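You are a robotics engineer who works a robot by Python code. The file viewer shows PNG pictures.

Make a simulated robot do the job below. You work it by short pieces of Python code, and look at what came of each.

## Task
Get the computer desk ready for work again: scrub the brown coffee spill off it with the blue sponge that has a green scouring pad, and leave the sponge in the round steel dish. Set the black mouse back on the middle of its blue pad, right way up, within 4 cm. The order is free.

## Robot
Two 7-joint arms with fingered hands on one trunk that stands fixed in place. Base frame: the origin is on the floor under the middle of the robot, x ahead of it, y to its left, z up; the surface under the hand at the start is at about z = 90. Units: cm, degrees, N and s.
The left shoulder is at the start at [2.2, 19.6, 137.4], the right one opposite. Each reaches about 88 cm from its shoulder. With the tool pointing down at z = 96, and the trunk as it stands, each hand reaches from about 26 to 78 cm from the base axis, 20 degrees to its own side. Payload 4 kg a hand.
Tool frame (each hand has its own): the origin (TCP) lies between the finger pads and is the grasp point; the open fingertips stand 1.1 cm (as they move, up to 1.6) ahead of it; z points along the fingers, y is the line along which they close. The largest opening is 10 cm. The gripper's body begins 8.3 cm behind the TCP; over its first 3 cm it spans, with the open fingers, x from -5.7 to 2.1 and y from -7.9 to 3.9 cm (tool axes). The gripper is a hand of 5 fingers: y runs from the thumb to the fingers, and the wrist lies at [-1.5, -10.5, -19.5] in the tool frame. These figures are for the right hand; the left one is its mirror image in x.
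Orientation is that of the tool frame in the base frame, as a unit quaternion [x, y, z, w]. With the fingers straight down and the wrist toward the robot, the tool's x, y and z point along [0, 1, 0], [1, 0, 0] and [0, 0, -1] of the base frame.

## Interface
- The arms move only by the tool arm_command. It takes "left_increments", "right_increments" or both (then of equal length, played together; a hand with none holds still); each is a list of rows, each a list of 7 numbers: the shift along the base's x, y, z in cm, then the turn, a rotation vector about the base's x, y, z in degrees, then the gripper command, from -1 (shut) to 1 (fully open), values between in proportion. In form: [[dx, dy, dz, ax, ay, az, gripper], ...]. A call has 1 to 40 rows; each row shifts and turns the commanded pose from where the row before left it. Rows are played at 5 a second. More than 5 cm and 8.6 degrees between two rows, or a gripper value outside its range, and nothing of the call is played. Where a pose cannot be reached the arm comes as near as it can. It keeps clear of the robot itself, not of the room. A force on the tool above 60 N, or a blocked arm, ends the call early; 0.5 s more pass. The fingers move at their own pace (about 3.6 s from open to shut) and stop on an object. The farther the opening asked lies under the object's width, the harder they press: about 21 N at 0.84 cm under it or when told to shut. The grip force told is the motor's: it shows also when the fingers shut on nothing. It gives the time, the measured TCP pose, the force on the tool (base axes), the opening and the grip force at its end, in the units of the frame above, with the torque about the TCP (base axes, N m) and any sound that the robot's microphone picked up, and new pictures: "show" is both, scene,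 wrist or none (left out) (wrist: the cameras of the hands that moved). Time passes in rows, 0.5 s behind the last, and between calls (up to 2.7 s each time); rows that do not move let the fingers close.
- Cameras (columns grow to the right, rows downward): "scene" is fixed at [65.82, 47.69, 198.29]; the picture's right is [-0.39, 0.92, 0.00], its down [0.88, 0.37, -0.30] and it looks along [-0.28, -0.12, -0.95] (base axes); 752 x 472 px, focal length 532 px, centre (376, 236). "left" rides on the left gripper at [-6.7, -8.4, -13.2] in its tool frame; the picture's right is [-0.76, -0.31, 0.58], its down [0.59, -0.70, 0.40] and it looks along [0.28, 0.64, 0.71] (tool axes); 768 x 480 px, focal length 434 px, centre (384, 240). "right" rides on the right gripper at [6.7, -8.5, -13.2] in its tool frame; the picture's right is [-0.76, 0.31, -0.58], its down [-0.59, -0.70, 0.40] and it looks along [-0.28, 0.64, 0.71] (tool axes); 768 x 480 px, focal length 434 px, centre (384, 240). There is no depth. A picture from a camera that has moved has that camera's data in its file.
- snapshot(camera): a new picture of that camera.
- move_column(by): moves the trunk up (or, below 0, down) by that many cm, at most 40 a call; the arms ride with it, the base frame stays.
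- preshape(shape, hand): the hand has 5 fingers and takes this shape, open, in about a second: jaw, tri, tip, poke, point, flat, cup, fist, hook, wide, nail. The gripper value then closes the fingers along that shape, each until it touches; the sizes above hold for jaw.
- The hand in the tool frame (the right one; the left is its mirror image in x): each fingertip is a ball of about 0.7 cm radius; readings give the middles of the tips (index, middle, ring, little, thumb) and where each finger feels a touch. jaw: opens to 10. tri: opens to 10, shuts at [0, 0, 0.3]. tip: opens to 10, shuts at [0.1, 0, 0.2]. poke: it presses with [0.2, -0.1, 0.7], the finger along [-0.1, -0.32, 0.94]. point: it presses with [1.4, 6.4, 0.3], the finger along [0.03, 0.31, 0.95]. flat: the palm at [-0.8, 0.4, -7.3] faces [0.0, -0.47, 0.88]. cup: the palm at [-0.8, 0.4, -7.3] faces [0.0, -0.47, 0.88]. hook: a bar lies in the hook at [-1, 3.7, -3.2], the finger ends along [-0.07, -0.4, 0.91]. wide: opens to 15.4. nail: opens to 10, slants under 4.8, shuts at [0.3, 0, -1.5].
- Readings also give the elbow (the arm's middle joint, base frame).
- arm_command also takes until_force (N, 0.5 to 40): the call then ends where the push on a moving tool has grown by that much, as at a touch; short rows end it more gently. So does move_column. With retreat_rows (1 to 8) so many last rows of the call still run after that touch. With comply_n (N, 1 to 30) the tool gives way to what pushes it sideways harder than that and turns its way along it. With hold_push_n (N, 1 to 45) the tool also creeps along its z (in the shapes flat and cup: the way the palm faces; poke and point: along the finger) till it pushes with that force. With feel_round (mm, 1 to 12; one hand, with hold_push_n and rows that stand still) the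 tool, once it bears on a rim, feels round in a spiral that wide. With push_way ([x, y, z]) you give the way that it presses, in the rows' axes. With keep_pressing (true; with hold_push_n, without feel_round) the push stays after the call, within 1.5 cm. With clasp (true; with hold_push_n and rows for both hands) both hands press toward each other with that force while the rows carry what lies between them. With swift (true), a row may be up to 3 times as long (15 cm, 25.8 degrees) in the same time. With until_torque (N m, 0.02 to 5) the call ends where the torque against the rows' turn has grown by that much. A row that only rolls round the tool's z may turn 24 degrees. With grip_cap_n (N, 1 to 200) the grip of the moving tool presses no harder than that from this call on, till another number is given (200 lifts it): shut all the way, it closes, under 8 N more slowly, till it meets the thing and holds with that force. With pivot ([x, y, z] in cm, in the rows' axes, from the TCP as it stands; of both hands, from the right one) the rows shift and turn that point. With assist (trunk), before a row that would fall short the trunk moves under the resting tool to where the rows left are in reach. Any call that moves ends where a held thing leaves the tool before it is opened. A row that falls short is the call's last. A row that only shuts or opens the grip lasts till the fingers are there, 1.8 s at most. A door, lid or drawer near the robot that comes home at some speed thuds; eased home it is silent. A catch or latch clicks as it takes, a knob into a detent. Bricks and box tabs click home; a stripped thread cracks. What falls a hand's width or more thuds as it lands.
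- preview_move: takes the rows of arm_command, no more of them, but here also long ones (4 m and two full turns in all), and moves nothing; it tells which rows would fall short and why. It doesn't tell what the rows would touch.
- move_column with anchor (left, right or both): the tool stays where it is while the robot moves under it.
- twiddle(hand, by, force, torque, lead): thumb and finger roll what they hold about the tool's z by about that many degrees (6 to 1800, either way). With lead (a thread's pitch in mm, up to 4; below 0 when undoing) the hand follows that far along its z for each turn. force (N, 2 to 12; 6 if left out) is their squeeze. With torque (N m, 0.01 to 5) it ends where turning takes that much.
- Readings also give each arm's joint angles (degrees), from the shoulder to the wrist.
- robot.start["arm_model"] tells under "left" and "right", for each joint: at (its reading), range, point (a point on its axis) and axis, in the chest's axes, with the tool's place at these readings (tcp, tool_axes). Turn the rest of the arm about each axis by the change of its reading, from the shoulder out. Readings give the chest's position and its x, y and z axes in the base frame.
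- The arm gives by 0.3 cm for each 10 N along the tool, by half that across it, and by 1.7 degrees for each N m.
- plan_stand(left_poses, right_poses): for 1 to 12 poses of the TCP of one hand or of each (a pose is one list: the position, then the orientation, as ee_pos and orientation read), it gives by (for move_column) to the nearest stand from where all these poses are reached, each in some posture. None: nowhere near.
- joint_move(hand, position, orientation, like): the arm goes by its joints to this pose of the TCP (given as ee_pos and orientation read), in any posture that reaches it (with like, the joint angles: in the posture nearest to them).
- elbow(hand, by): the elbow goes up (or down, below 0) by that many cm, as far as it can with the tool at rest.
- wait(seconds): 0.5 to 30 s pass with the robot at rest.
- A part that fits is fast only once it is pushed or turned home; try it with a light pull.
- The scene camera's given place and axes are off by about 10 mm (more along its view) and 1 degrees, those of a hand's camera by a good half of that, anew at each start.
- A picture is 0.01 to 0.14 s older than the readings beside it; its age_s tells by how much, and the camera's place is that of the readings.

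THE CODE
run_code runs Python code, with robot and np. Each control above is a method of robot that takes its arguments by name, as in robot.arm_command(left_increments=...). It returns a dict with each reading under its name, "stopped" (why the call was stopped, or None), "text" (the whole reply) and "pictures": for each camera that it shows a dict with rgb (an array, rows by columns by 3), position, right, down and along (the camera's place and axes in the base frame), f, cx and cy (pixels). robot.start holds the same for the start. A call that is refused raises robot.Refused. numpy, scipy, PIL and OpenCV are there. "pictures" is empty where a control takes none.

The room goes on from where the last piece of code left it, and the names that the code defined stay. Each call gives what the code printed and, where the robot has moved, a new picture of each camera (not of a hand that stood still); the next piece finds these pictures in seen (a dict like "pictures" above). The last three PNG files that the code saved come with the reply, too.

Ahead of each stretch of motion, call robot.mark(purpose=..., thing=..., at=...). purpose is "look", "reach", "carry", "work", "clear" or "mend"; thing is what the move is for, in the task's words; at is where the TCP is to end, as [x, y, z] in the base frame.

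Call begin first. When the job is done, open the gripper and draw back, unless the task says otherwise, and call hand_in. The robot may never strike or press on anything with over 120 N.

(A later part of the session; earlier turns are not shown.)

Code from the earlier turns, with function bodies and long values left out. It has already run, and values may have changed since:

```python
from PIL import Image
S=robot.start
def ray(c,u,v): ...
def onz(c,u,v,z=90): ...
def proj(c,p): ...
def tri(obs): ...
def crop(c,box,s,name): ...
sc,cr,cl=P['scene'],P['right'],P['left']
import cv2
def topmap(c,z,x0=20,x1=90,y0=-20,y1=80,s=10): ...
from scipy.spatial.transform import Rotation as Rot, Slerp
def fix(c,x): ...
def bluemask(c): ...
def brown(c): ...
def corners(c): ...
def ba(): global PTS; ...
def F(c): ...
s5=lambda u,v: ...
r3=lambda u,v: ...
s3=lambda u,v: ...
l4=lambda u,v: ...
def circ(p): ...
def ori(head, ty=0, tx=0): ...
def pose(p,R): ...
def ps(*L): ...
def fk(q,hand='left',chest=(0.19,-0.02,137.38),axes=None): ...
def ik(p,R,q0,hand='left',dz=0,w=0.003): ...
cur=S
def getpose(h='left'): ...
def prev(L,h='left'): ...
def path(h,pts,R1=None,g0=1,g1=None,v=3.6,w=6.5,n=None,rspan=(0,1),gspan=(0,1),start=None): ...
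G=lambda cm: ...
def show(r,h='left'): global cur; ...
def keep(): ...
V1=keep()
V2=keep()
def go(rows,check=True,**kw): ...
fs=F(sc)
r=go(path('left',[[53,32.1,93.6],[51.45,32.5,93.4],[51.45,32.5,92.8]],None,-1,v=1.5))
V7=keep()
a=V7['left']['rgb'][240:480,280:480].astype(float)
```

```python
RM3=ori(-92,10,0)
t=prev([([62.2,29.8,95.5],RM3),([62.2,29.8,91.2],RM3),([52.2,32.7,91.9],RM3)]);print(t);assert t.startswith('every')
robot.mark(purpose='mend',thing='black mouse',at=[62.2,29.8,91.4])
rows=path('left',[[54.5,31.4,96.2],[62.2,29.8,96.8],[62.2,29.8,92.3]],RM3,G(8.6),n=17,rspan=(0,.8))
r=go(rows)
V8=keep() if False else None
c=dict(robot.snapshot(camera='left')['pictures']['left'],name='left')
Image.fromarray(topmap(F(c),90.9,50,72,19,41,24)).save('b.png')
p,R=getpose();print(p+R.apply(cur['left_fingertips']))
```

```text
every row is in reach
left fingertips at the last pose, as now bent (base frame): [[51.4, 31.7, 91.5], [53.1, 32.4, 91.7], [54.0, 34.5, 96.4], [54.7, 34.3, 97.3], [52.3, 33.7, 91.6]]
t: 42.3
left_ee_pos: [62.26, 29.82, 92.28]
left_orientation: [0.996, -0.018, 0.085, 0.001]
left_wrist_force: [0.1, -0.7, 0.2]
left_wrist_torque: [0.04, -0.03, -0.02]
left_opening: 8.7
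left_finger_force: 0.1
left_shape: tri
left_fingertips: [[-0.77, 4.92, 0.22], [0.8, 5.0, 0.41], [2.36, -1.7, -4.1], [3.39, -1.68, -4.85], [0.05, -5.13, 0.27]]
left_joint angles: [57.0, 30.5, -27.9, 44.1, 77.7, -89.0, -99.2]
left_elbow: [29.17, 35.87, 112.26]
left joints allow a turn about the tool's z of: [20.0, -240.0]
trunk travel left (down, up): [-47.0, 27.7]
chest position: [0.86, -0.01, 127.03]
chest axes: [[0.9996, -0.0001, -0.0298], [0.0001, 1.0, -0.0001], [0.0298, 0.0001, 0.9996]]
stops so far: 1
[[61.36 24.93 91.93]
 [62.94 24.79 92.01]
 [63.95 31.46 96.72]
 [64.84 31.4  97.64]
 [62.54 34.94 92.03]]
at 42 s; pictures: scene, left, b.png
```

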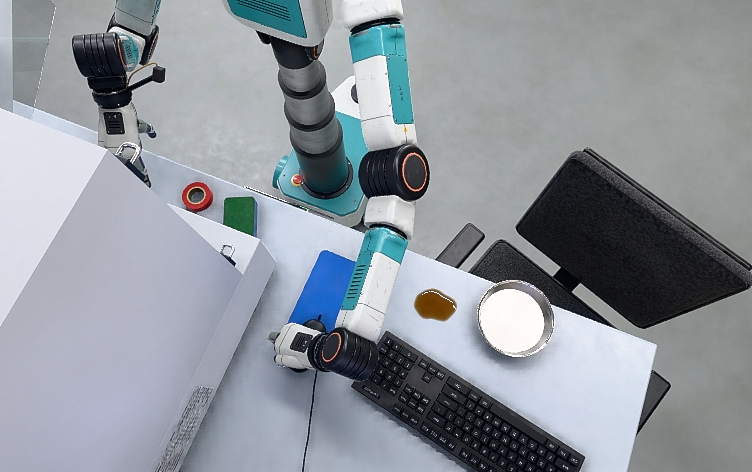

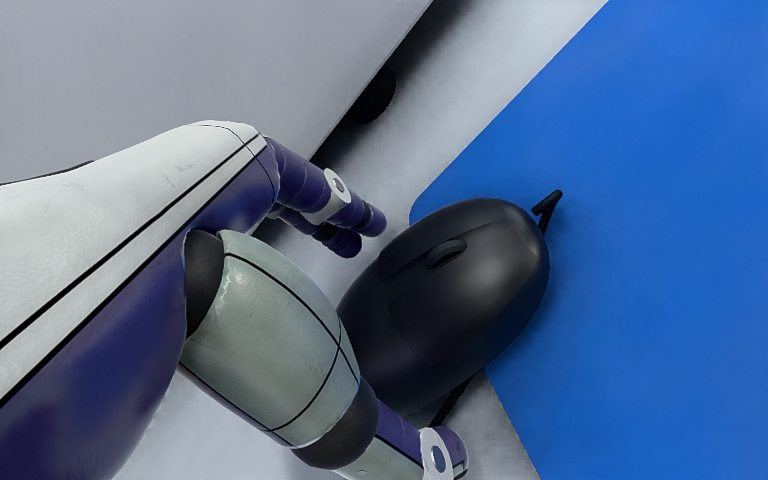

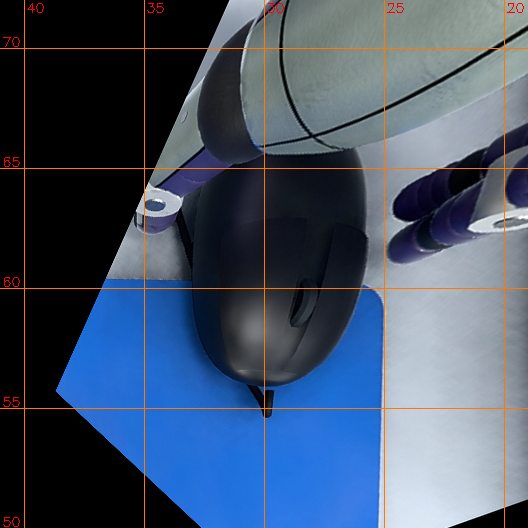

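```python
r=go([[-.04,0,-.24,0,0,0,G(8.6)]]*4,until_force=2.5)
r=go([[0,0,0,0,0,0,-1]]*2,check=False,grip_cap_n=9)
p,R=getpose();print(p+R.apply(cur['left_fingertips']));print([None if t is None else p+R.apply(t) for t in cur['left_touch']])
```

```text
t: 43.5
left_ee_pos: [62.26, 29.79, 91.23]
left_orientation: [0.996, -0.018, 0.085, 0.002]
left_wrist_force: [0.1, 0.0, -0.5]
left_wrist_torque: [-0.01, 0.0, 0.02]
left_opening: 8.7
left_finger_force: 0.1
left_shape: tri
left_fingertips: [[-0.77, 4.92, 0.22], [0.8, 5.0, 0.41], [2.36, -1.7, -4.1], [3.39, -1.68, -4.85], [0.05, -5.13, 0.27]]
left_joint angles: [56.3, 30.2, -27.8, 43.4, 77.6, -88.2, -100.1]
left_elbow: [29.1, 35.59, 111.79]
left joints allow a turn about the tool's z of: [20.0, -240.0]
trunk travel left (down, up): [-47.0, 27.7]
chest position: [0.87, -0.02, 127.03]
chest axes: [[0.9996, 0.0, -0.0299], [0.0, 1.0, 0.0], [0.0299, 0.0, 0.9996]]
stops so far: 1
t: 46.0
left_ee_pos: [62.05, 29.84, 91.28]
left_orientation: [0.996, -0.018, 0.085, 0.001]
left_wrist_force: [-0.3, 0.0, 0.5]
left_mean force: [-0.08, -0.06, 0.11]
left_wrist_torque: [0.01, -0.02, -0.08]
left_opening: 5.41
left_finger_force: 9.2
left_shape: tri
left_fingertips: [[-0.83, 3.45, 0.44], [0.86, 3.22, 0.39], [2.43, -1.87, -4.73], [3.15, -1.79, -5.82], [0.03, -3.76, 0.3]]
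left_touch: [[-0.72, 2.85, 0.35], [0.82, 2.83, 0.43], -, -, [-0.1, -3.09, 0.38]]
left_joint angles: [56.1, 30.4, -27.8, 44.0, 77.7, -88.3, -99.9]
left_elbow: [29.09, 35.71, 111.66]
left joints allow a turn about the tool's z of: [20.0, -240.0]
trunk travel left (down, up): [-47.0, 27.7]
chest position: [0.87, -0.01, 127.03]
chest axes: [[0.9996, 0.0, -0.0298], [0.0, 1.0, -0.0001], [0.0298, 0.0001, 0.9996]]
stops so far: 1
[[61.18 26.42 90.7 ]
 [62.85 26.59 91.04]
 [63.71 31.65 96.36]
 [64.23 31.55 97.55]
 [62.27 33.59 90.99]]
[array([61.3 , 27.02, 90.81]), array([62.83, 26.98, 90.99]), None, None, array([62.13, 32.93, 90.89])]
at 46 s; pictures: scene, left
```

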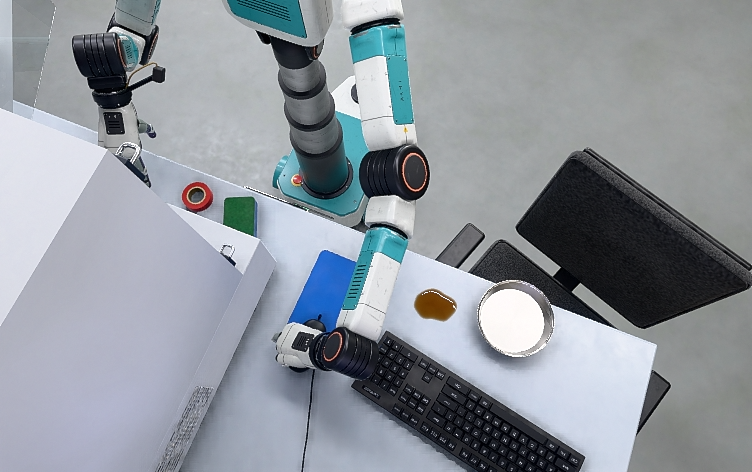

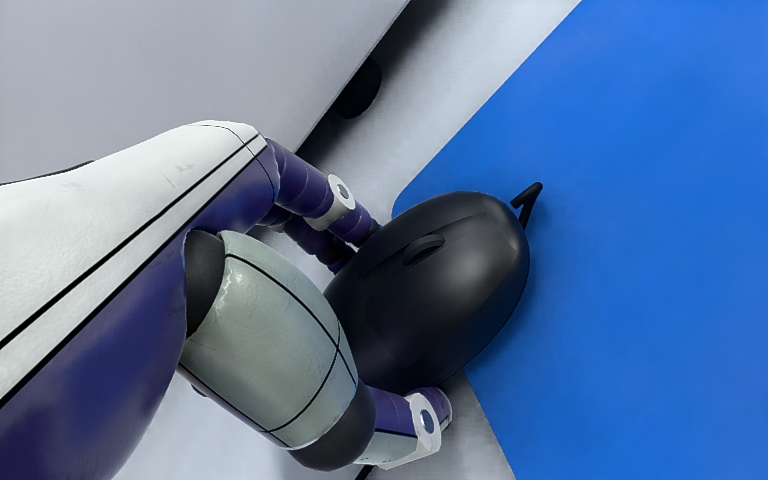

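```python
robot.mark(purpose='carry',thing='black mouse',at=[52.1,32.5,91.65])
rows=path('left',[[62.05,29.84,92.3],[60.6,30.2,92.3],[53.6,32.1,92.3],[52.1,32.5,92.3],[52.1,32.5,91.65]],None,-1,v=.55)
print(len(rows))
r=go(rows,until_force=5)
```

```text
28
t: 49.3
left_ee_pos: [58.67, 30.97, 92.42]
left_orientation: [0.996, -0.02, 0.088, 0.002]
left_wrist_force: [4.2, 1.5, 0.3]
left_wrist_torque: [0.06, -0.06, -0.13]
left_opening: 5.39
left_finger_force: 9.1
left_shape: tri
left_fingertips: [[-0.78, 3.33, 0.44], [0.88, 3.3, 0.41], [2.27, -1.91, -5.55], [3.16, -1.7, -6.32], [0.1, -3.69, 0.31]]
left_touch: [[-0.74, 2.83, 0.49], [0.92, 2.8, 0.44], -, -, [0.06, -3.2, 0.32]]
left_joint angles: [48.3, 36.4, -24.7, 59.4, 80.3, -90.2, -93.7]
left_elbow: [24.99, 39.01, 109.76]
left joints allow a turn about the tool's z of: [90.0, -290.0]
trunk travel left (down, up): [-47.0, 27.7]
chest position: [0.9, 0.01, 127.03]
chest axes: [[0.9995, 0.0, -0.0301], [0.0, 1.0, -0.0003], [0.0301, 0.0003, 0.9995]]
stops so far: 1
stopped in row 13 (left hand): the force on the tool changed by as much as was asked; the commanded pose now lies on the row's line, as far along as the tool got
at 49 s; pictures: scene, left
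```

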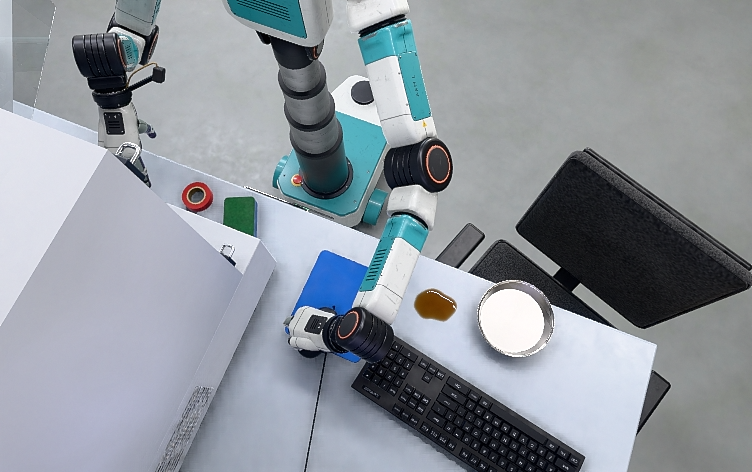

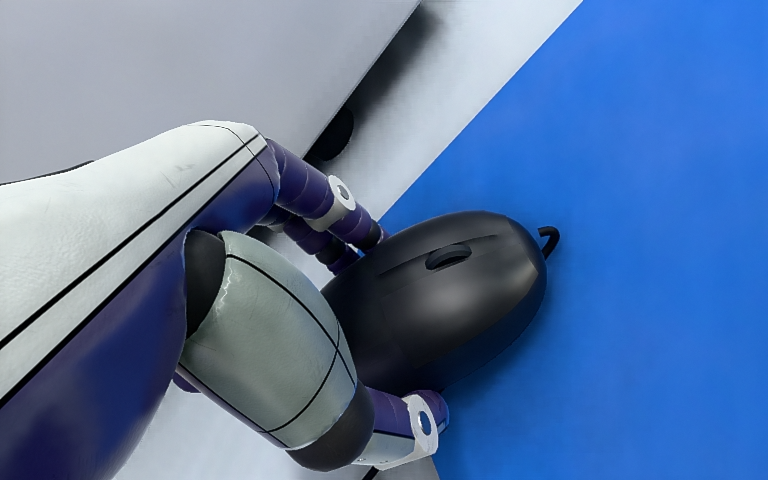

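```python
V9=keep();fs=F(sc)
print('cam px',proj(fs,cl['position']))
p0=np.array(S['left_ee_pos']);Rs=Rot.from_quat(S['left_orientation'])
for px in[(443,101),(456,101),(443,120),(453,97)]:
    print(px,[Rs.inv().apply(onz(fs,*px,z)-p0) for z in(134,136)])
Image.fromarray(np.hstack([topmap(F(V9['left']),91.9,47,69,20,42,22),topmap(F(V9['scene']),91.9,47,69,20,42,22)])).save('b.png')
RM4=ori(72,10,0)
rows=path('left',[[58.7,32,93.3],[55,36.2,93.3],[51.4,35.2,93.2],[51.1,34.0,92.6]],RM4,-1,n=34)
def boxd(p):
    d=lambda lo,hi:np.linalg.norm(np.maximum(0,np.maximum(np.array(lo)-p,p-np.array(hi))))
    return min(d([48.2,-30,90],[100,17.65,108.2]),d([55,-30,90],[100,17.65,157]),d([51.5,12,112],[55,17,119]))
p,R=getpose();q=np.array(cur['left_joint angles'])
for i,r_ in enumerate(rows):
    p=p+r_[:3];R=Rot.from_rotvec(np.radians(r_[3:6]))*R
    q,e,el=ik(p,R,q,dz=-10.3)
    if i%3==0:
        y=R.apply([0,1,0]);h=np.arctan2(y[1],y[0]);nose=p+6.2*np.array([np.sin(h),-np.cos(h),0])
        print(i,p,round(np.degrees(h)),'cord',round(np.linalg.norm(nose[:2]-[118,47]),1),'cam',round(boxd(p+R.apply([-7.1,-9.3,-14.2])),1),'wrist',round(boxd(p+R.apply([1.5,-10.5,-19.5])),1),el,q[5].round())
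print(robot.preview_move(left_increments=rows)['text'])
```

```text
cam px [449.21 124.7 ]
(443, 101) [array([ -8.61, -10.92, -14.14]), array([ -8.42,  -9.68, -16.14])]
(456, 101) [array([ -6.97, -11.57, -14.14]), array([ -6.82, -10.31, -16.14])]
(443, 120) [array([ -7.64,  -8.18, -14.14]), array([ -7.47,  -7.02, -16.14])]
(453, 97) [array([ -7.55, -12.01, -14.14]), array([ -7.39, -10.73, -16.14])]
0 [58.67 30.99 92.44] -92 cord 67.4 cam 23.0 wrist 23.9 [ 25.45  38.45 110.12] -90.0
3 [58.64 31.3  92.66] -86 cord 67.5 cam 22.3 wrist 24.0 [ 24.38  39.15 109.49] -87.0
6 [58.37 32.01 93.  ] -74 cord 67.7 cam 20.7 wrist 24.0 [ 22.02  40.51 108.28] -81.0
9 [57.72 33.04 93.23] -55 cord 67.7 cam 18.0 wrist 23.4 [ 18.85  41.92 106.87] -73.0
12 [56.9  34.04 93.3 ] -36 cord 67.2 cam 14.8 wrist 21.5 [ 16.45  42.35 105.56] -69.0
15 [55.98 34.94 93.3 ] -17 cord 66.3 cam 11.5 wrist 19.2 [ 15.21  41.56 104.01] -72.0
18 [54.88 35.61 93.29] 3 cord 65.2 cam 8.4 wrist 16.6 [ 15.08  39.82 102.39] -80.0
21 [53.61 35.78 93.26] 22 cord 64.3 cam 5.9 wrist 13.7 [ 15.89  37.44 101.03] -91.0
24 [52.38 35.4  93.19] 41 cord 63.6 cam 4.5 wrist 10.7 [ 17.47  34.63 100.15] -102.0
27 [51.48 34.74 92.95] 58 cord 63.2 cam 4.2 wrist 8.3 [19.23 31.96 99.85] -111.0
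30 [51.16 34.2  92.7 ] 69 cord 62.9 cam 4.4 wrist 7.1 [20.42 29.39 99.57] -115.0
33 [51.1 34.  92.6] 72 cord 62.8 cam 4.6 wrist 6.7 [20.82 27.09 99.12] -115.0
every row is in reach
left fingertips at the last pose, as now bent (base frame): [[52.7, 36.8, 92.1], [51.1, 37.3, 92.3], [49.1, 32.5, 98.4], [48.5, 32.9, 99.3], [49.7, 30.4, 92.3]]
at 49 s; pictures: scene, b.png
```

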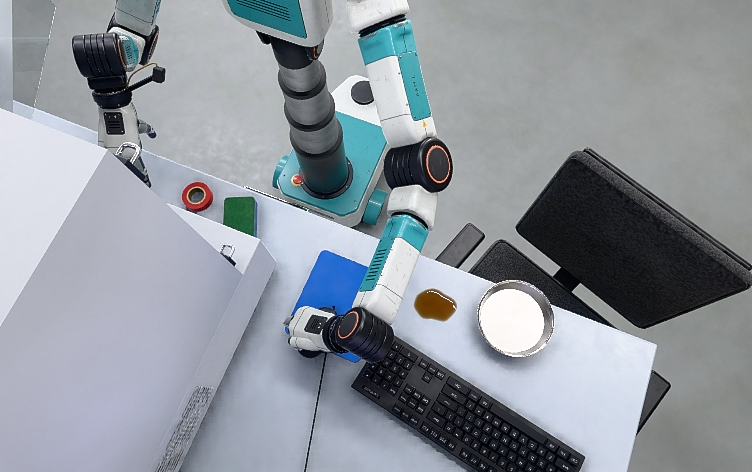

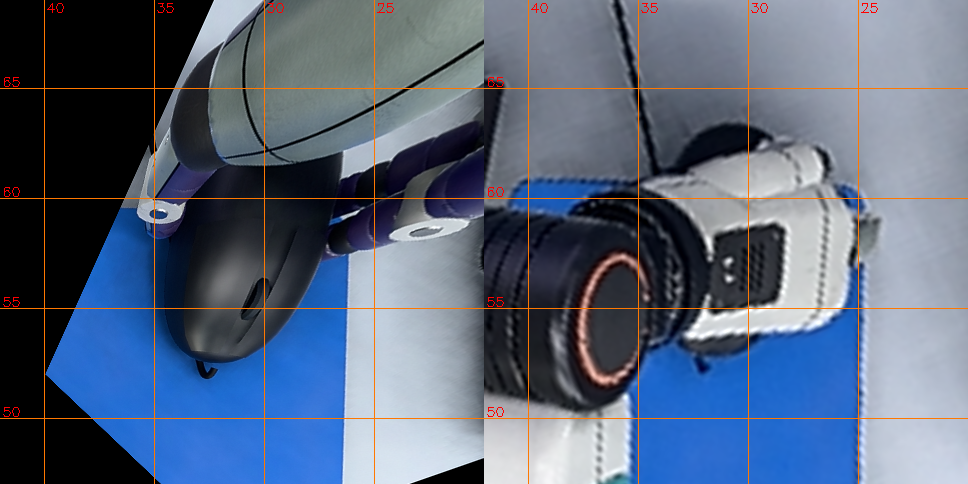

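```python
RMa=ori(52,10,0)
rows=path('left',[[61,31.8,93.2],[57.5,35.8,93.3],[51.8,34.9,92.9]],RMa,-1,n=30,rspan=(.04,1))
p,R=getpose();D=[]
for i,r_ in enumerate(rows):
    p=p+r_[:3];R=Rot.from_rotvec(np.radians(r_[3:6]))*R
    y=R.apply([0,1,0]);h=np.arctan2(y[1],y[0])-.12;nose=p+6.2*np.array([np.sin(h),-np.cos(h),0])
    D.append([np.linalg.norm(nose[:2]-[118,47]),boxd(p+R.apply([-8,-10.5,-15.5])),boxd(p+R.apply([1.5,-10.5,-19.5]))])
D=np.array(D);print(D[:,0],D[:,1:].min(0))
assert D[4:,0].max()<D[0,0]-.3 and D[:,1].min()>2
robot.mark(purpose='carry',thing='black mouse',at=[51.1,33.7,91.7])
r=go(rows,until_force=9)
```

```text
[67.12 67.03 66.86 66.68 66.55 66.36 66.16 66.01 65.99 66.01 66.02 66.01
 65.99 65.96 65.9  65.81 65.69 65.54 65.36 65.16 64.94 64.73 64.51 64.34
 64.2  64.11 64.04 64.   63.97 63.96] [2.42 8.95]
t: 56.0
left_ee_pos: [51.72, 34.78, 92.92]
left_orientation: [0.323, 0.942, 0.031, -0.081]
left_wrist_force: [-0.5, -0.6, -0.5]
left_wrist_torque: [0.03, 0.04, -0.01]
left_opening: 5.48
left_finger_force: 8.6
left_shape: tri
left_fingertips: [[-0.91, 3.4, 0.39], [0.76, 3.33, 0.34], [2.27, -1.91, -5.55], [3.16, -1.7, -6.32], [-0.2, -3.52, 0.26]]
left_touch: [[-0.81, 2.85, 0.35], [0.74, 2.78, 0.49], -, -, [-0.11, -3.04, 0.41]]
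left_joint angles: [26.2, 25.6, -14.4, 101.4, -7.6, -108.3, 52.4]
left_elbow: [18.39, 33.61, 100.13]
left joints allow a turn about the tool's z of: [230.0, -140.0]
trunk travel left (down, up): [-47.0, 27.7]
chest position: [0.86, -0.01, 127.03]
chest axes: [[0.9996, -0.0001, -0.0298], [0.0001, 1.0, -0.0001], [0.0298, 0.0001, 0.9996]]
stops so far: 1
at 56 s; pictures: scene, left
```

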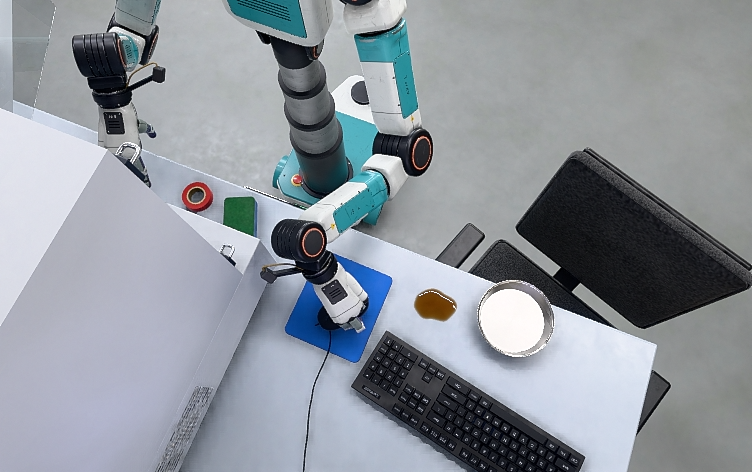

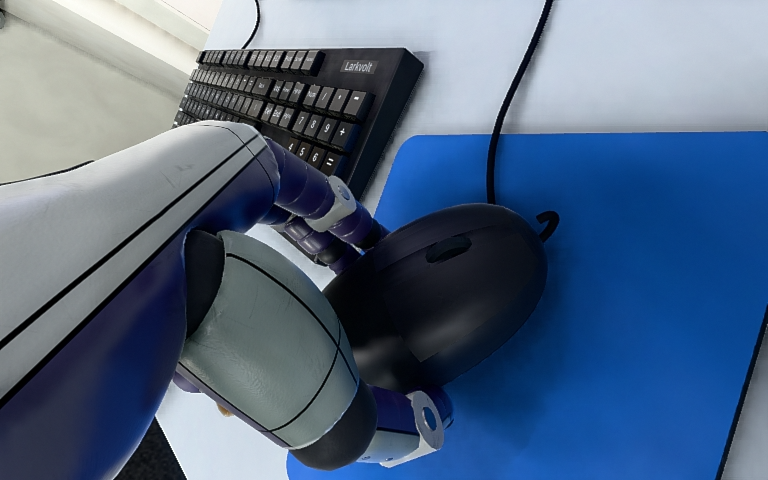

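```python
rows=path('left',[[51.0,33.9,92.8],[51.0,33.9,92.3]],ori(71,10,0),-1,n=6)+[[0,0,-.2,0,0,0,-1]]*3
r=go(rows,until_force=3.5)
p,R=getpose();print(p+R.apply(cur['left_fingertips']))
```

```text
t: 58.2
left_ee_pos: [51.01, 33.9, 91.78]
left_orientation: [0.164, 0.983, 0.012, -0.085]
left_wrist_force: [1.1, -1.0, 1.9]
left_wrist_torque: [0.02, -0.1, -0.02]
left_opening: 5.47
left_finger_force: 8.7
left_shape: tri
left_fingertips: [[-0.91, 3.4, 0.39], [0.78, 3.27, 0.38], [2.27, -1.91, -5.55], [3.16, -1.7, -6.32], [-0.2, -3.52, 0.26]]
left_touch: [[-0.9, 3.01, 0.48], [0.77, 2.8, 0.47], -, -, [-0.17, -3.07, 0.41]]
left_joint angles: [28.1, 14.1, -7.8, 94.7, -23.8, -114.4, 58.0]
left_elbow: [20.47, 27.68, 98.63]
left joints allow a turn about the tool's z of: [240.0, -120.0]
trunk travel left (down, up): [-47.0, 27.7]
chest position: [0.86, -0.04, 127.02]
chest axes: [[0.9996, -0.0001, -0.0298], [0.0001, 1.0, 0.0002], [0.0298, -0.0002, 0.9996]]
stops so far: 1
[[52.9  36.84 91.23]
 [51.28 37.26 91.52]
 [49.18 32.53 97.64]
 [48.54 32.98 98.55]
 [50.01 30.52 91.5 ]]
at 58 s; pictures: scene, left
```

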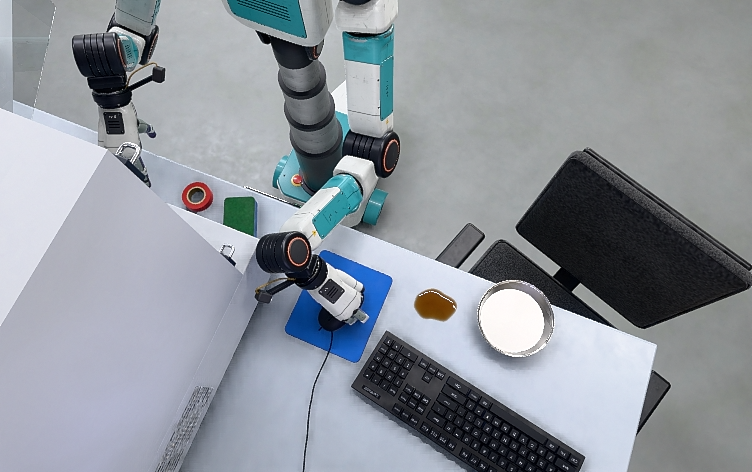

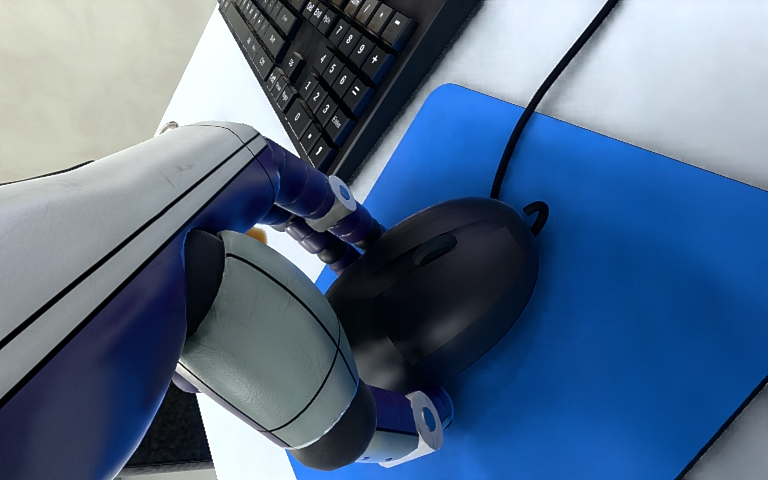

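```python
def green(c,z):
    a=c['rgb'].astype(int);m=((a[...,1]-a[...,0]>22)&(a[...,1]-a[...,2]>12)).astype('u1')
    cs,_=cv2.findContours(m,cv2.RETR_EXTERNAL,cv2.CHAIN_APPROX_NONE);k=max(cs,key=cv2.contourArea)[:,0]
    w=np.array([onz(F(c),*p,z)[:2] for p in k]).astype('f4');r=cv2.minAreaRect(w);return np.round(r[0],2),np.round(r[1],2),round(r[2],1)
for z in(92.7,93.0,93.3):print(z,green(V1['right'],z))
def trace(rows,start=None):
    p,R=start or getpose();out=[]
    for r_ in rows:
        p=p+r_[:3];R=Rot.from_rotvec(np.radians(r_[3:6]))*R;out.append((p,R))
    return out
HP=dict(cam=[-8,-10.5,-15.5],wrist=[1.5,-10.5,-19.5],palm=[5.7,3.9,-8.3],kn=[5.5,3.5,-4.5],mid=[1.7,6.2,0],idx=[-1.7,6.2,0],th=[0,-6.5,0])
def clear(rows,start=None):
    T=trace(rows,start);return {k:round(min(boxd(p+R.apply(v)) for p,R in T),1) for k,v in HP.items()}
RS=ori(-65.5,10,0)
rowsA=path('left',[[51,34.4,98],[46,34.5,101],[39.5,22,102],[39.5,7,101],[40.8,5.6,97.5]],RS,G(8.8),n=30,rspan=(.1,.9))
print(clear(rowsA),np.linalg.norm(np.array(rowsA)[:,3:6],axis=1).max());print(robot.preview_move(left_increments=rowsA)['text'])
print({k:(np.array([41.6,5.6,92.25])+RS.apply(v)) for k,v in HP.items()})
```

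```text
92.7 (array([42.51,  6.56]), array([9.6 , 6.47]), 24.0)
93.0 (array([42.38,  6.4 ]), array([9.51, 6.41]), 24.0)
93.3 (array([42.25,  6.23]), array([9.41, 6.35]), 24.0)
{'cam': np.float64(2.7), 'wrist': np.float64(6.6), 'palm': np.float64(2.0), 'kn': np.float64(1.7), 'mid': np.float64(2.3), 'idx': np.float64(2.4), 'th': np.float64(10.1)} 7.576446747517931
every row is in reach
left fingertips at the last pose, as now bent (base frame): [[41.4, 2.2, 96.8], [42.9, 3.0, 97.1], [41.2, 7.9, 103.1], [41.9, 8.0, 104.1], [39.2, 8.9, 97.0]]
{'cam': array([ 27.63,  10.77, 106.13]), 'wrist': array([ 35.51,  14.36, 111.71]), 'palm': array([ 47.01,   3.78, 101.41]), 'kn': array([47.27,  4.34, 97.64]), 'mid': array([45.69,  0.65, 92.55]), 'idx': array([42.65, -0.74, 91.95]), 'th': array([38.9 , 11.51, 92.25])}
at 58 s; pictures: scene
```

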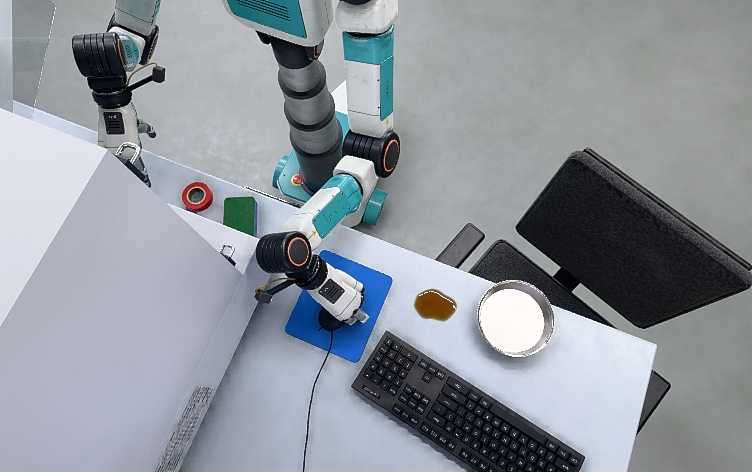

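```python
robot.mark(purpose='clear',thing='black mouse',at=cur['left_ee_pos'])
r=go([[0,0,0,0,0,0,G(8.8)]],check=False)
assert cur['left_opening']>7.5
RS=ori(-66,10,0)
robot.mark(purpose='reach',thing='blue sponge with green scouring pad',at=[41.4,5.85,92.2])
rowsA=path('left',[[51,34.4,98],[46,34.5,101],[39.5,22,102],[39.5,7,101],[40.8,5.6,97]],RS,G(8.8),n=30,rspan=(.1,.9))
r=go(rowsA)
```

```text
t: 59.9
left_ee_pos: [50.97, 33.85, 91.72]
left_orientation: [0.165, 0.982, 0.011, -0.087]
left_wrist_force: [0.2, 0.4, -0.2]
left_mean force: [0.37, 0.0, 1.35]
left_wrist_torque: [0.07, 0.0, -0.02]
left_opening: 8.95
left_finger_force: 0.0
left_shape: tri
left_fingertips: [[-0.93, 4.98, 0.25], [0.83, 5.09, 0.42], [2.25, -1.73, -4.18], [3.31, -1.65, -5.05], [0.03, -5.33, 0.25]]
left_joint angles: [28.0, 14.1, -7.8, 94.6, -23.8, -114.5, 58.0]
left_elbow: [20.47, 27.68, 98.63]
left joints allow a turn about the tool's z of: [240.0, -120.0]
trunk travel left (down, up): [-47.0, 27.7]
chest position: [0.86, -0.02, 127.02]
chest axes: [[0.9996, -0.0001, -0.0298], [0.0001, 1.0, 0.0], [0.0298, 0.0, 0.9996]]
stops so far: 1
t: 66.2
left_ee_pos: [40.81, 5.62, 96.87]
left_orientation: [0.974, 0.209, 0.086, -0.018]
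left_wrist_force: [0.3, -0.2, -0.9]
left_wrist_torque: [-0.02, -0.01, 0.02]
left_opening: 8.95
left_finger_force: 0.1
left_shape: tri
left_fingertips: [[-0.93, 4.98, 0.25], [0.83, 5.09, 0.42], [2.22, -1.71, -4.09], [3.27, -1.54, -4.94], [0.06, -5.24, 0.2]]
left_joint angles: [19.2, 21.0, -23.9, 129.0, 41.0, -93.9, -22.9]
left_elbow: [15.21, 31.22, 97.29]
left joints allow a turn about the tool's z of: [210.0, -90.0]
trunk travel left (down, up): [-47.0, 27.7]
chest position: [0.86, -0.02, 127.06]
chest axes: [[0.9996, -0.0001, -0.0297], [0.0001, 1.0, 0.0], [0.0297, 0.0, 0.9996]]
stops so far: 1
at 66 s; pictures: scene, left
```

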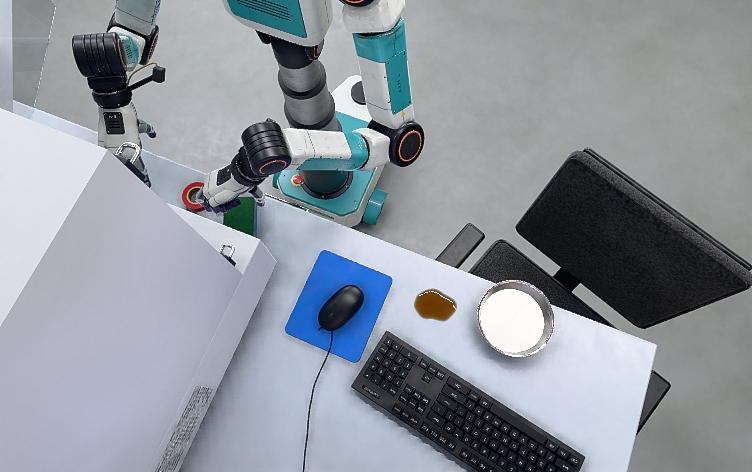

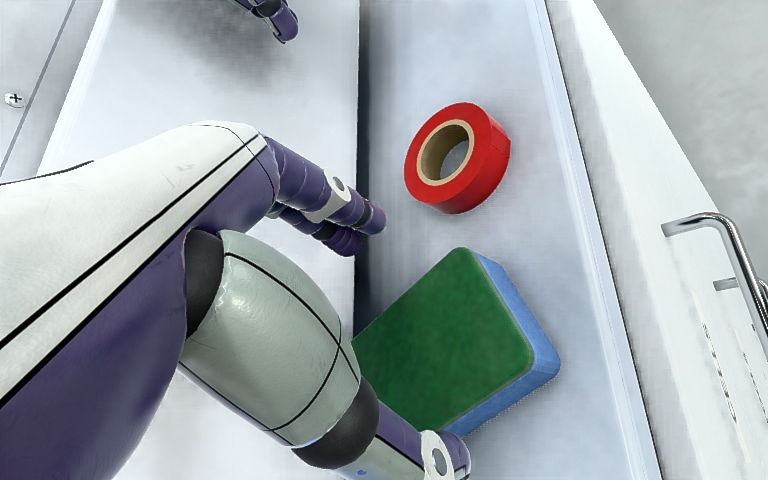

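```python
V10=keep()
Image.fromarray(np.hstack([topmap(F(c_),93.0,32,54,-8,14,20) for c_ in(V2['scene'],V1['right'],V10['left'])])).save('c.png')
print('machine edge',onz(F(V10['left']),358.5,20,92.3),onz(F(V10['left']),353.5,320,92.3))
print(green(V10['left'],93.0),green(V10['left'],92.7))
```

```text
machine edge [ 47.92 -21.73  92.3 ] [48.06  3.39 92.3 ]
(array([42.19,  6.04]), array([8.82, 6.54]), 23.5) (array([42.44,  5.96]), array([8.99, 6.66]), 23.5)
at 66 s; pictures: c.png
```

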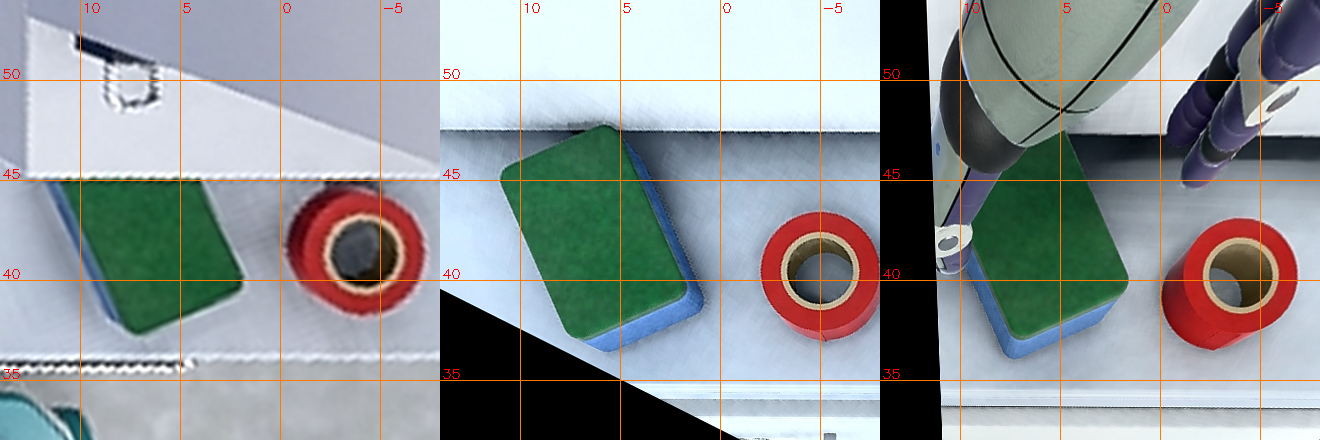

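```python
r=go(path('left',[[41.3,5.75,95],[41.35,5.75,92.1]],None,G(8.8),v=1.2),until_force=5)
assert not r['stopped']
r=go([[0,0,0,0,0,0,-1]]*3,check=False,grip_cap_n=18)
p,R=getpose();print(p+R.apply(cur['left_fingertips']));print([None if t is None else p+R.apply(t) for t in cur['left_touch']])
```

```text
t: 68.7
left_ee_pos: [41.23, 5.92, 92.38]
left_orientation: [0.974, 0.209, 0.086, -0.019]
left_wrist_force: [0.3, 0.3, 0.1]
left_wrist_torque: [-0.03, 0.0, 0.01]
left_opening: 8.95
left_finger_force: 0.0
left_shape: tri
left_fingertips: [[-0.93, 4.98, 0.25], [0.83, 5.09, 0.42], [2.22, -1.71, -4.09], [3.27, -1.54, -4.94], [0.06, -5.24, 0.2]]
left_joint angles: [14.3, 21.7, -24.3, 124.8, 38.7, -86.7, -27.7]
left_elbow: [12.94, 31.13, 96.56]
left joints allow a turn about the tool's z of: [210.0, -80.0]
trunk travel left (down, up): [-47.0, 27.7]
chest position: [0.86, -0.02, 127.05]
chest axes: [[0.9996, -0.0001, -0.0297], [0.0001, 1.0, 0.0], [0.0297, 0.0, 0.9996]]
stops so far: 1
t: 73.0
left_ee_pos: [41.2, 5.91, 92.46]
left_orientation: [0.974, 0.209, 0.086, -0.018]
left_wrist_force: [0.3, -0.1, 1.9]
left_mean force: [0.2, -0.1, 0.77]
left_wrist_torque: [0.0, -0.01, 0.01]
left_opening: 1.43
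left_finger_force: 17.6
left_shape: tri
left_fingertips: [[-0.68, 0.52, 0.23], [0.81, 0.8, 0.29], [2.32, -2.02, -5.25], [3.22, -1.86, -6.13], [0.01, -2.48, 0.26]]
left_joint angles: [14.4, 21.6, -24.3, 124.9, 38.7, -86.8, -27.6]
left_elbow: [12.94, 31.13, 96.56]
left joints allow a turn about the tool's z of: [210.0, -80.0]
trunk travel left (down, up): [-47.0, 27.7]
chest position: [0.85, -0.03, 127.05]
chest axes: [[0.9996, -0.0001, -0.0296], [0.0001, 1.0, 0.0001], [0.0296, -0.0001, 0.9996]]
stops so far: 1
[[40.84  5.18 92.11]
 [42.3   5.53 92.32]
 [41.61  8.32 98.03]
 [42.35  8.47 99.06]
 [40.23  8.19 92.2 ]]
[array([41.7 ,  2.84, 91.83]), array([43.12,  3.7 , 92.13]), None, None, array([39.85,  8.67, 92.02])]
at 73 s; pictures: scene, left
```

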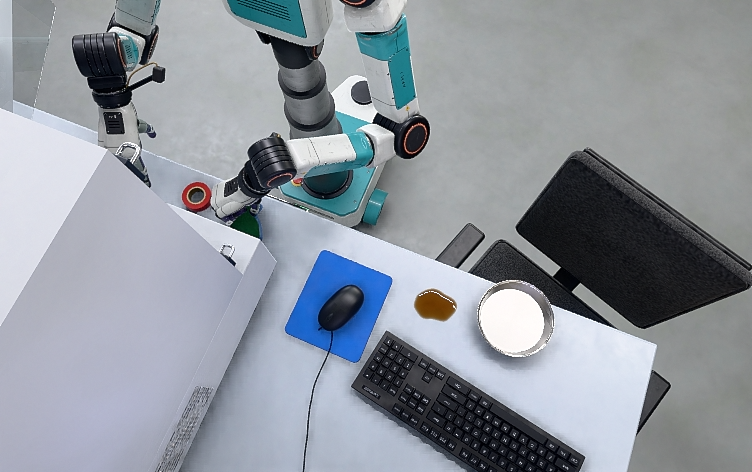

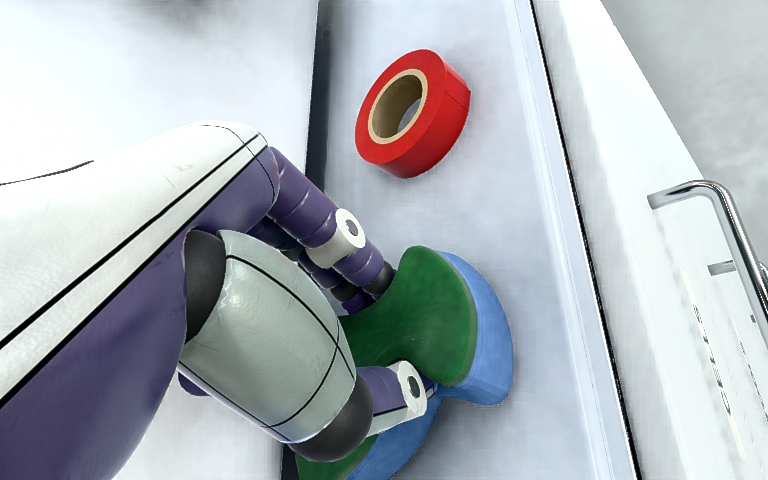

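```python
RW=ori(0,10,0)
robot.mark(purpose='carry',thing='blue sponge with green scouring pad',at=[43.9,49.0,94.5])
rows=path('left',[[40.2,5.9,98.5],[39.5,22,100],[42,47.5,99],[43.9,49.0,94.8]],RW,-1,n=24,rspan=(.2,.9))
print(clear(rows))
r=go(rows,grip_cap_n=10)
```

```text
{'cam': np.float64(21.0), 'wrist': np.float64(13.7), 'palm': np.float64(1.6), 'kn': np.float64(1.4), 'mid': np.float64(3.0), 'idx': np.float64(4.9), 'th': np.float64(9.7)}
t: 78.1
left_ee_pos: [43.99, 48.68, 94.66]
left_orientation: [0.706, 0.704, 0.061, -0.059]
left_wrist_force: [0.4, -0.7, 2.0]
left_wrist_torque: [0.0, 0.03, 0.01]
left_opening: 0.1
left_finger_force: 10.3
left_shape: tri
left_fingertips: [[-0.76, 0.06, 0.06], [0.97, 0.24, 0.48], [2.3, -1.89, -5.54], [3.2, -1.63, -6.32], [0.08, -1.98, 0.35]]
left_joint angles: [1.2, 36.0, 25.5, 109.7, 35.8, -82.1, -12.6]
left_elbow: [5.54, 40.68, 100.58]
left joints allow a turn about the tool's z of: [180.0, -240.0]
trunk travel left (down, up): [-47.0, 27.7]
chest position: [0.86, -0.03, 127.04]
chest axes: [[0.9996, -0.0001, -0.0297], [0.0001, 1.0, 0.0001], [0.0297, -0.0001, 0.9996]]
stops so far: 1
at 78 s; pictures: scene, left
```

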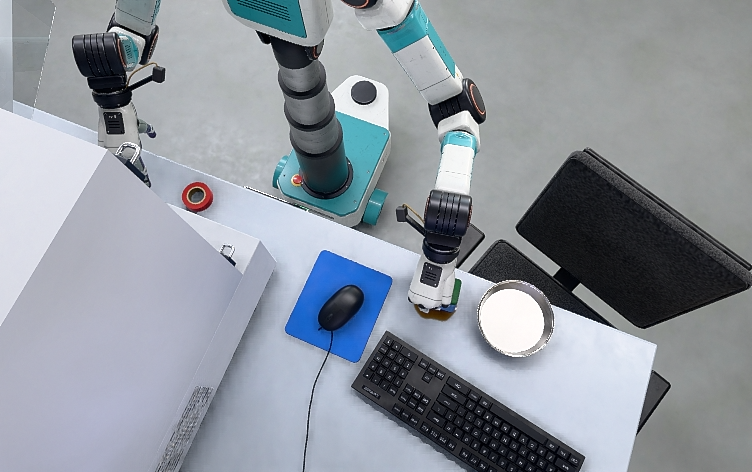

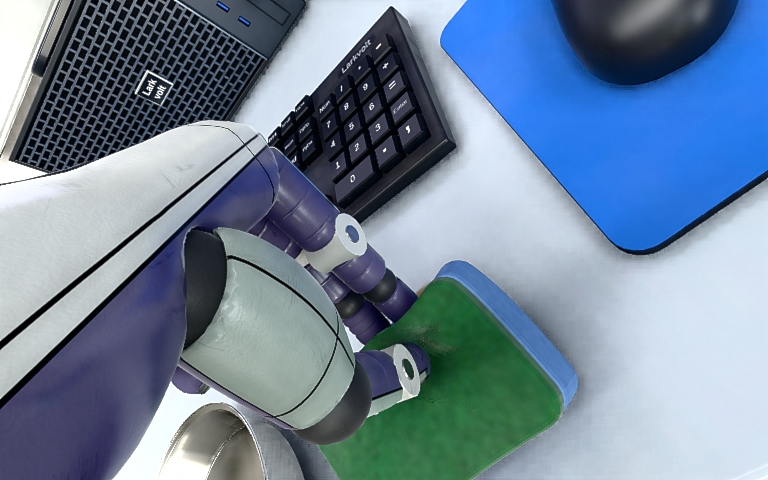

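```python
V11=keep()
p,R=getpose();print(p+R.apply(cur['left_fingertips']),r.get('left_touch'))
crop(V11['scene'],(390,240,510,350),8,'a.png');crop(V11['left'],(290,220,610,480),3,'b.png')
Image.fromarray(np.hstack([topmap(F(c_),93.0,32,56,38,62,22) for c_ in(V11['scene'],V11['left'])])).save('c.png')
```

```text
[[ 44.05  47.94  94.47]
 [ 44.23  49.72  94.35]
 [ 42.09  50.02 100.5 ]
 [ 42.35  50.77 101.43]
 [ 42.01  48.82  94.32]] None
at 78 s; pictures: a.png, b.png, c.png
```

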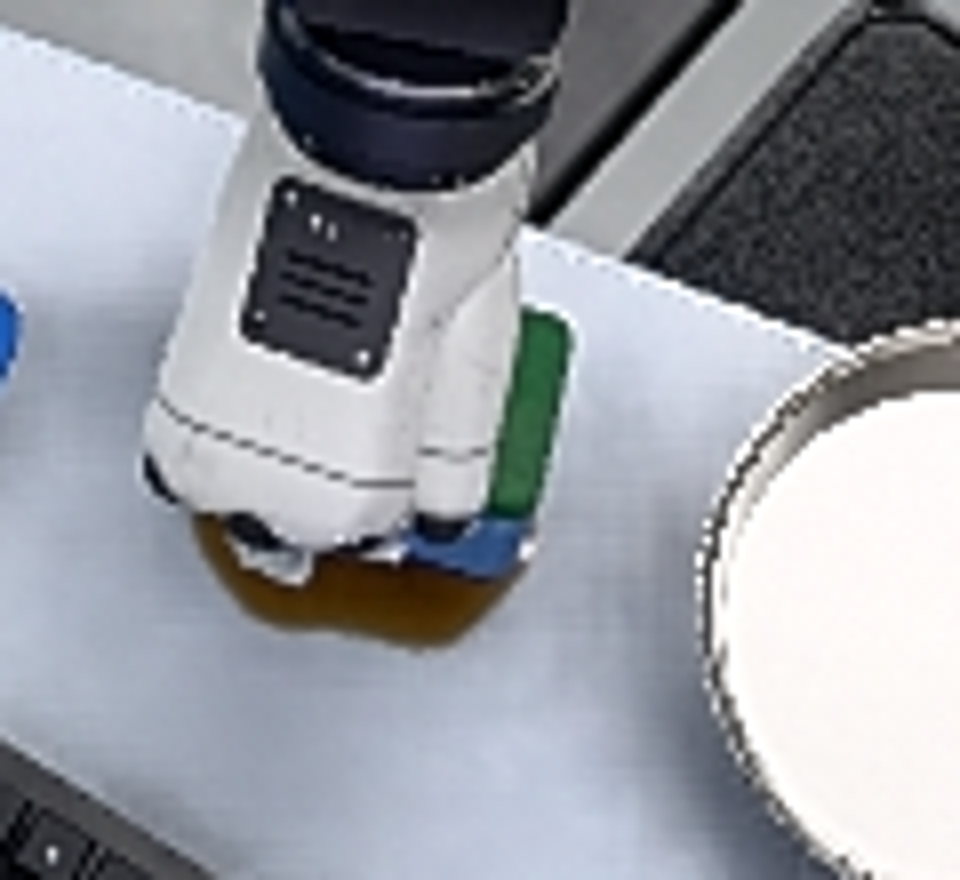

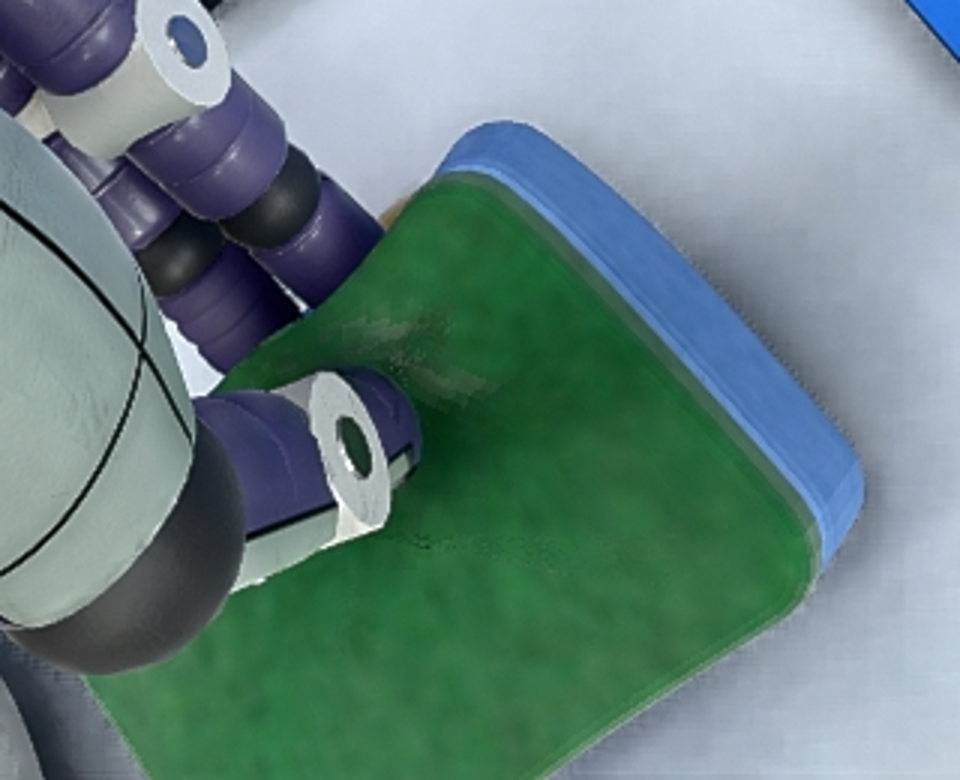

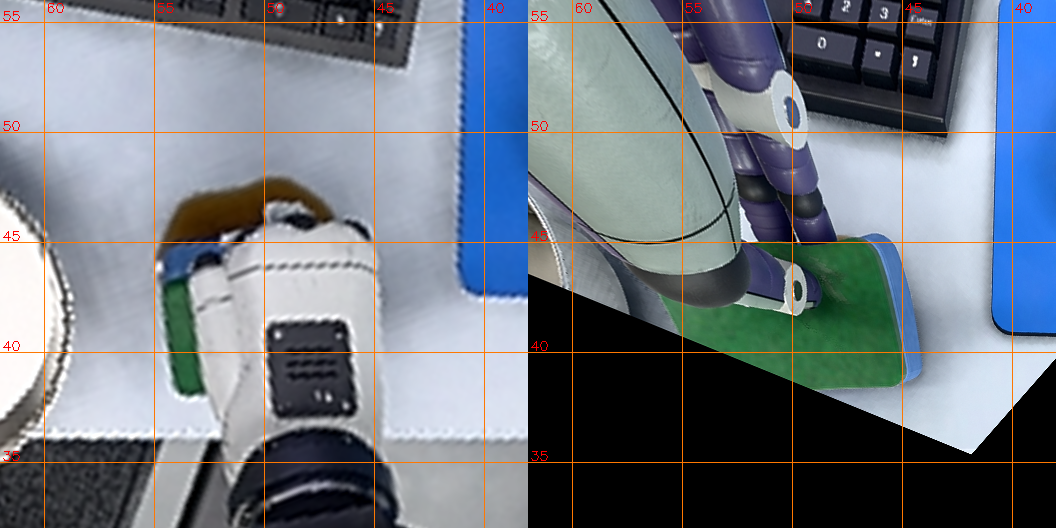

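```python
robot.mark(purpose='mend',thing='blue sponge with green scouring pad',at=[43,49,92])
r=go([[.3,0,-.1,0,0,0,G(2)],[.3,0,-.1,0,0,0,G(3)],[.2,0,0,0,0,0,G(4)],[0,0,0,0,0,0,G(6)]],check=False)
r=robot.preshape(shape='jaw',hand='left');show(r)
```

```text
t: 79.9
left_ee_pos: [44.67, 48.8, 94.37]
left_orientation: [0.705, 0.704, 0.062, -0.058]
left_wrist_force: [-0.8, -0.1, -0.5]
left_wrist_torque: [0.01, 0.0, 0.01]
left_opening: 6.05
left_finger_force: 0.1
left_shape: tri
left_fingertips: [[-0.88, 3.59, 0.43], [0.88, 3.62, 0.42], [2.34, -1.7, -4.17], [3.43, -1.57, -4.9], [-0.05, -3.69, 0.33]]
left_joint angles: [2.4, 36.1, 24.3, 108.1, 35.3, -81.3, -12.7]
left_elbow: [6.1, 40.95, 100.34]
left joints allow a turn about the tool's z of: [180.0, -230.0]
trunk travel left (down, up): [-47.0, 27.7]
chest position: [0.86, -0.01, 127.04]
chest axes: [[0.9996, -0.0001, -0.0297], [0.0001, 1.0, -0.0001], [0.0297, 0.0001, 0.9996]]
stops so far: 1
t: 80.8
left_ee_pos: [44.68, 48.79, 94.39]
left_orientation: [0.706, 0.704, 0.061, -0.059]
left_wrist_force: [0.9, -0.3, 0.2]
left_wrist_torque: [0.02, 0.03, 0.03]
left_opening: 9.8
left_finger_force: 0.1
left_shape: jaw
left_fingertips: [[-0.72, 5.5, 0.01], [1.06, 5.57, 0.41], [2.8, 5.02, 0.25], [4.39, 4.6, -1.66], [0.04, -5.71, 0.34]]
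left_joint angles: [2.5, 36.1, 24.3, 108.1, 35.3, -81.4, -12.7]
left_elbow: [6.07, 40.76, 100.28]
trunk travel left (down, up): [-47.0, 27.7]
chest position: [0.86, -0.01, 127.04]
chest axes: [[0.9996, -0.0001, -0.0297], [0.0001, 1.0, -0.0001], [0.0297, 0.0001, 0.9996]]
stops so far: 1
at 81 s; pictures: scene, left
```

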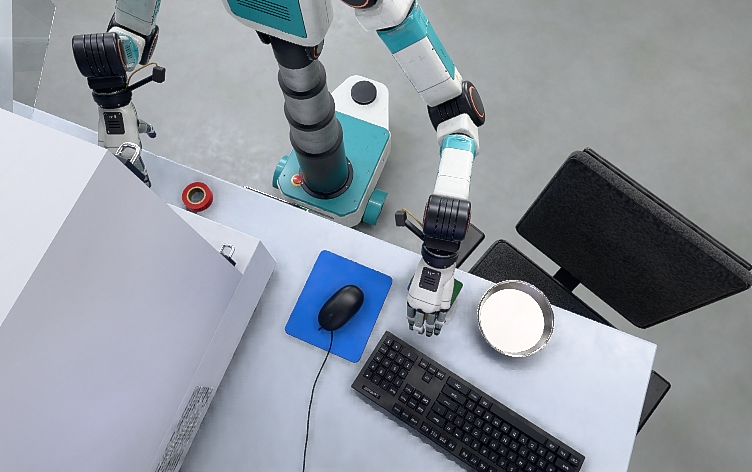

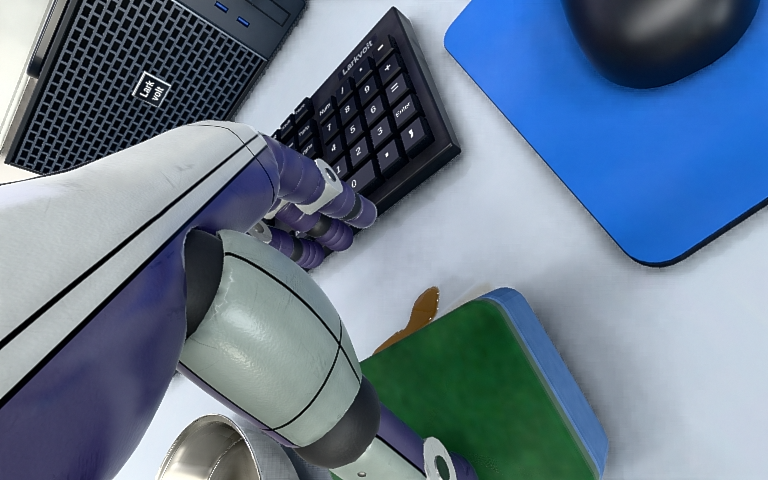

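```python
V12=keep()
crop(V12['scene'],(390,240,510,350),8,'a.png')
Image.fromarray(np.hstack([topmap(F(c_),92.95,32,56,38,62,22) for c_ in(V12['scene'],V12['left'])])).save('c.png')
f=F(V12['left']);print([onz(f,*q,92.95) for q in[(362,361),(470,301),(510,315),(597,467)]]);print([onz(f,*q,90.05) for q in[(528,298),(605,432)]])
print(onz(F(V12['scene']),463,282,92.95),onz(F(V12['scene']),454,303,92.95))
```

```text
[array([45.06, 51.91, 92.95]), array([43.96, 46.03, 92.95]), array([42.58, 44.99, 92.95]), array([37.69, 45.12, 92.95])]
[array([44.1 , 45.01, 90.05]), array([38.76, 45.33, 90.05])]
[38.3  54.48 92.95] [42.98 54.2  92.95]
at 81 s; pictures: a.png, c.png
```

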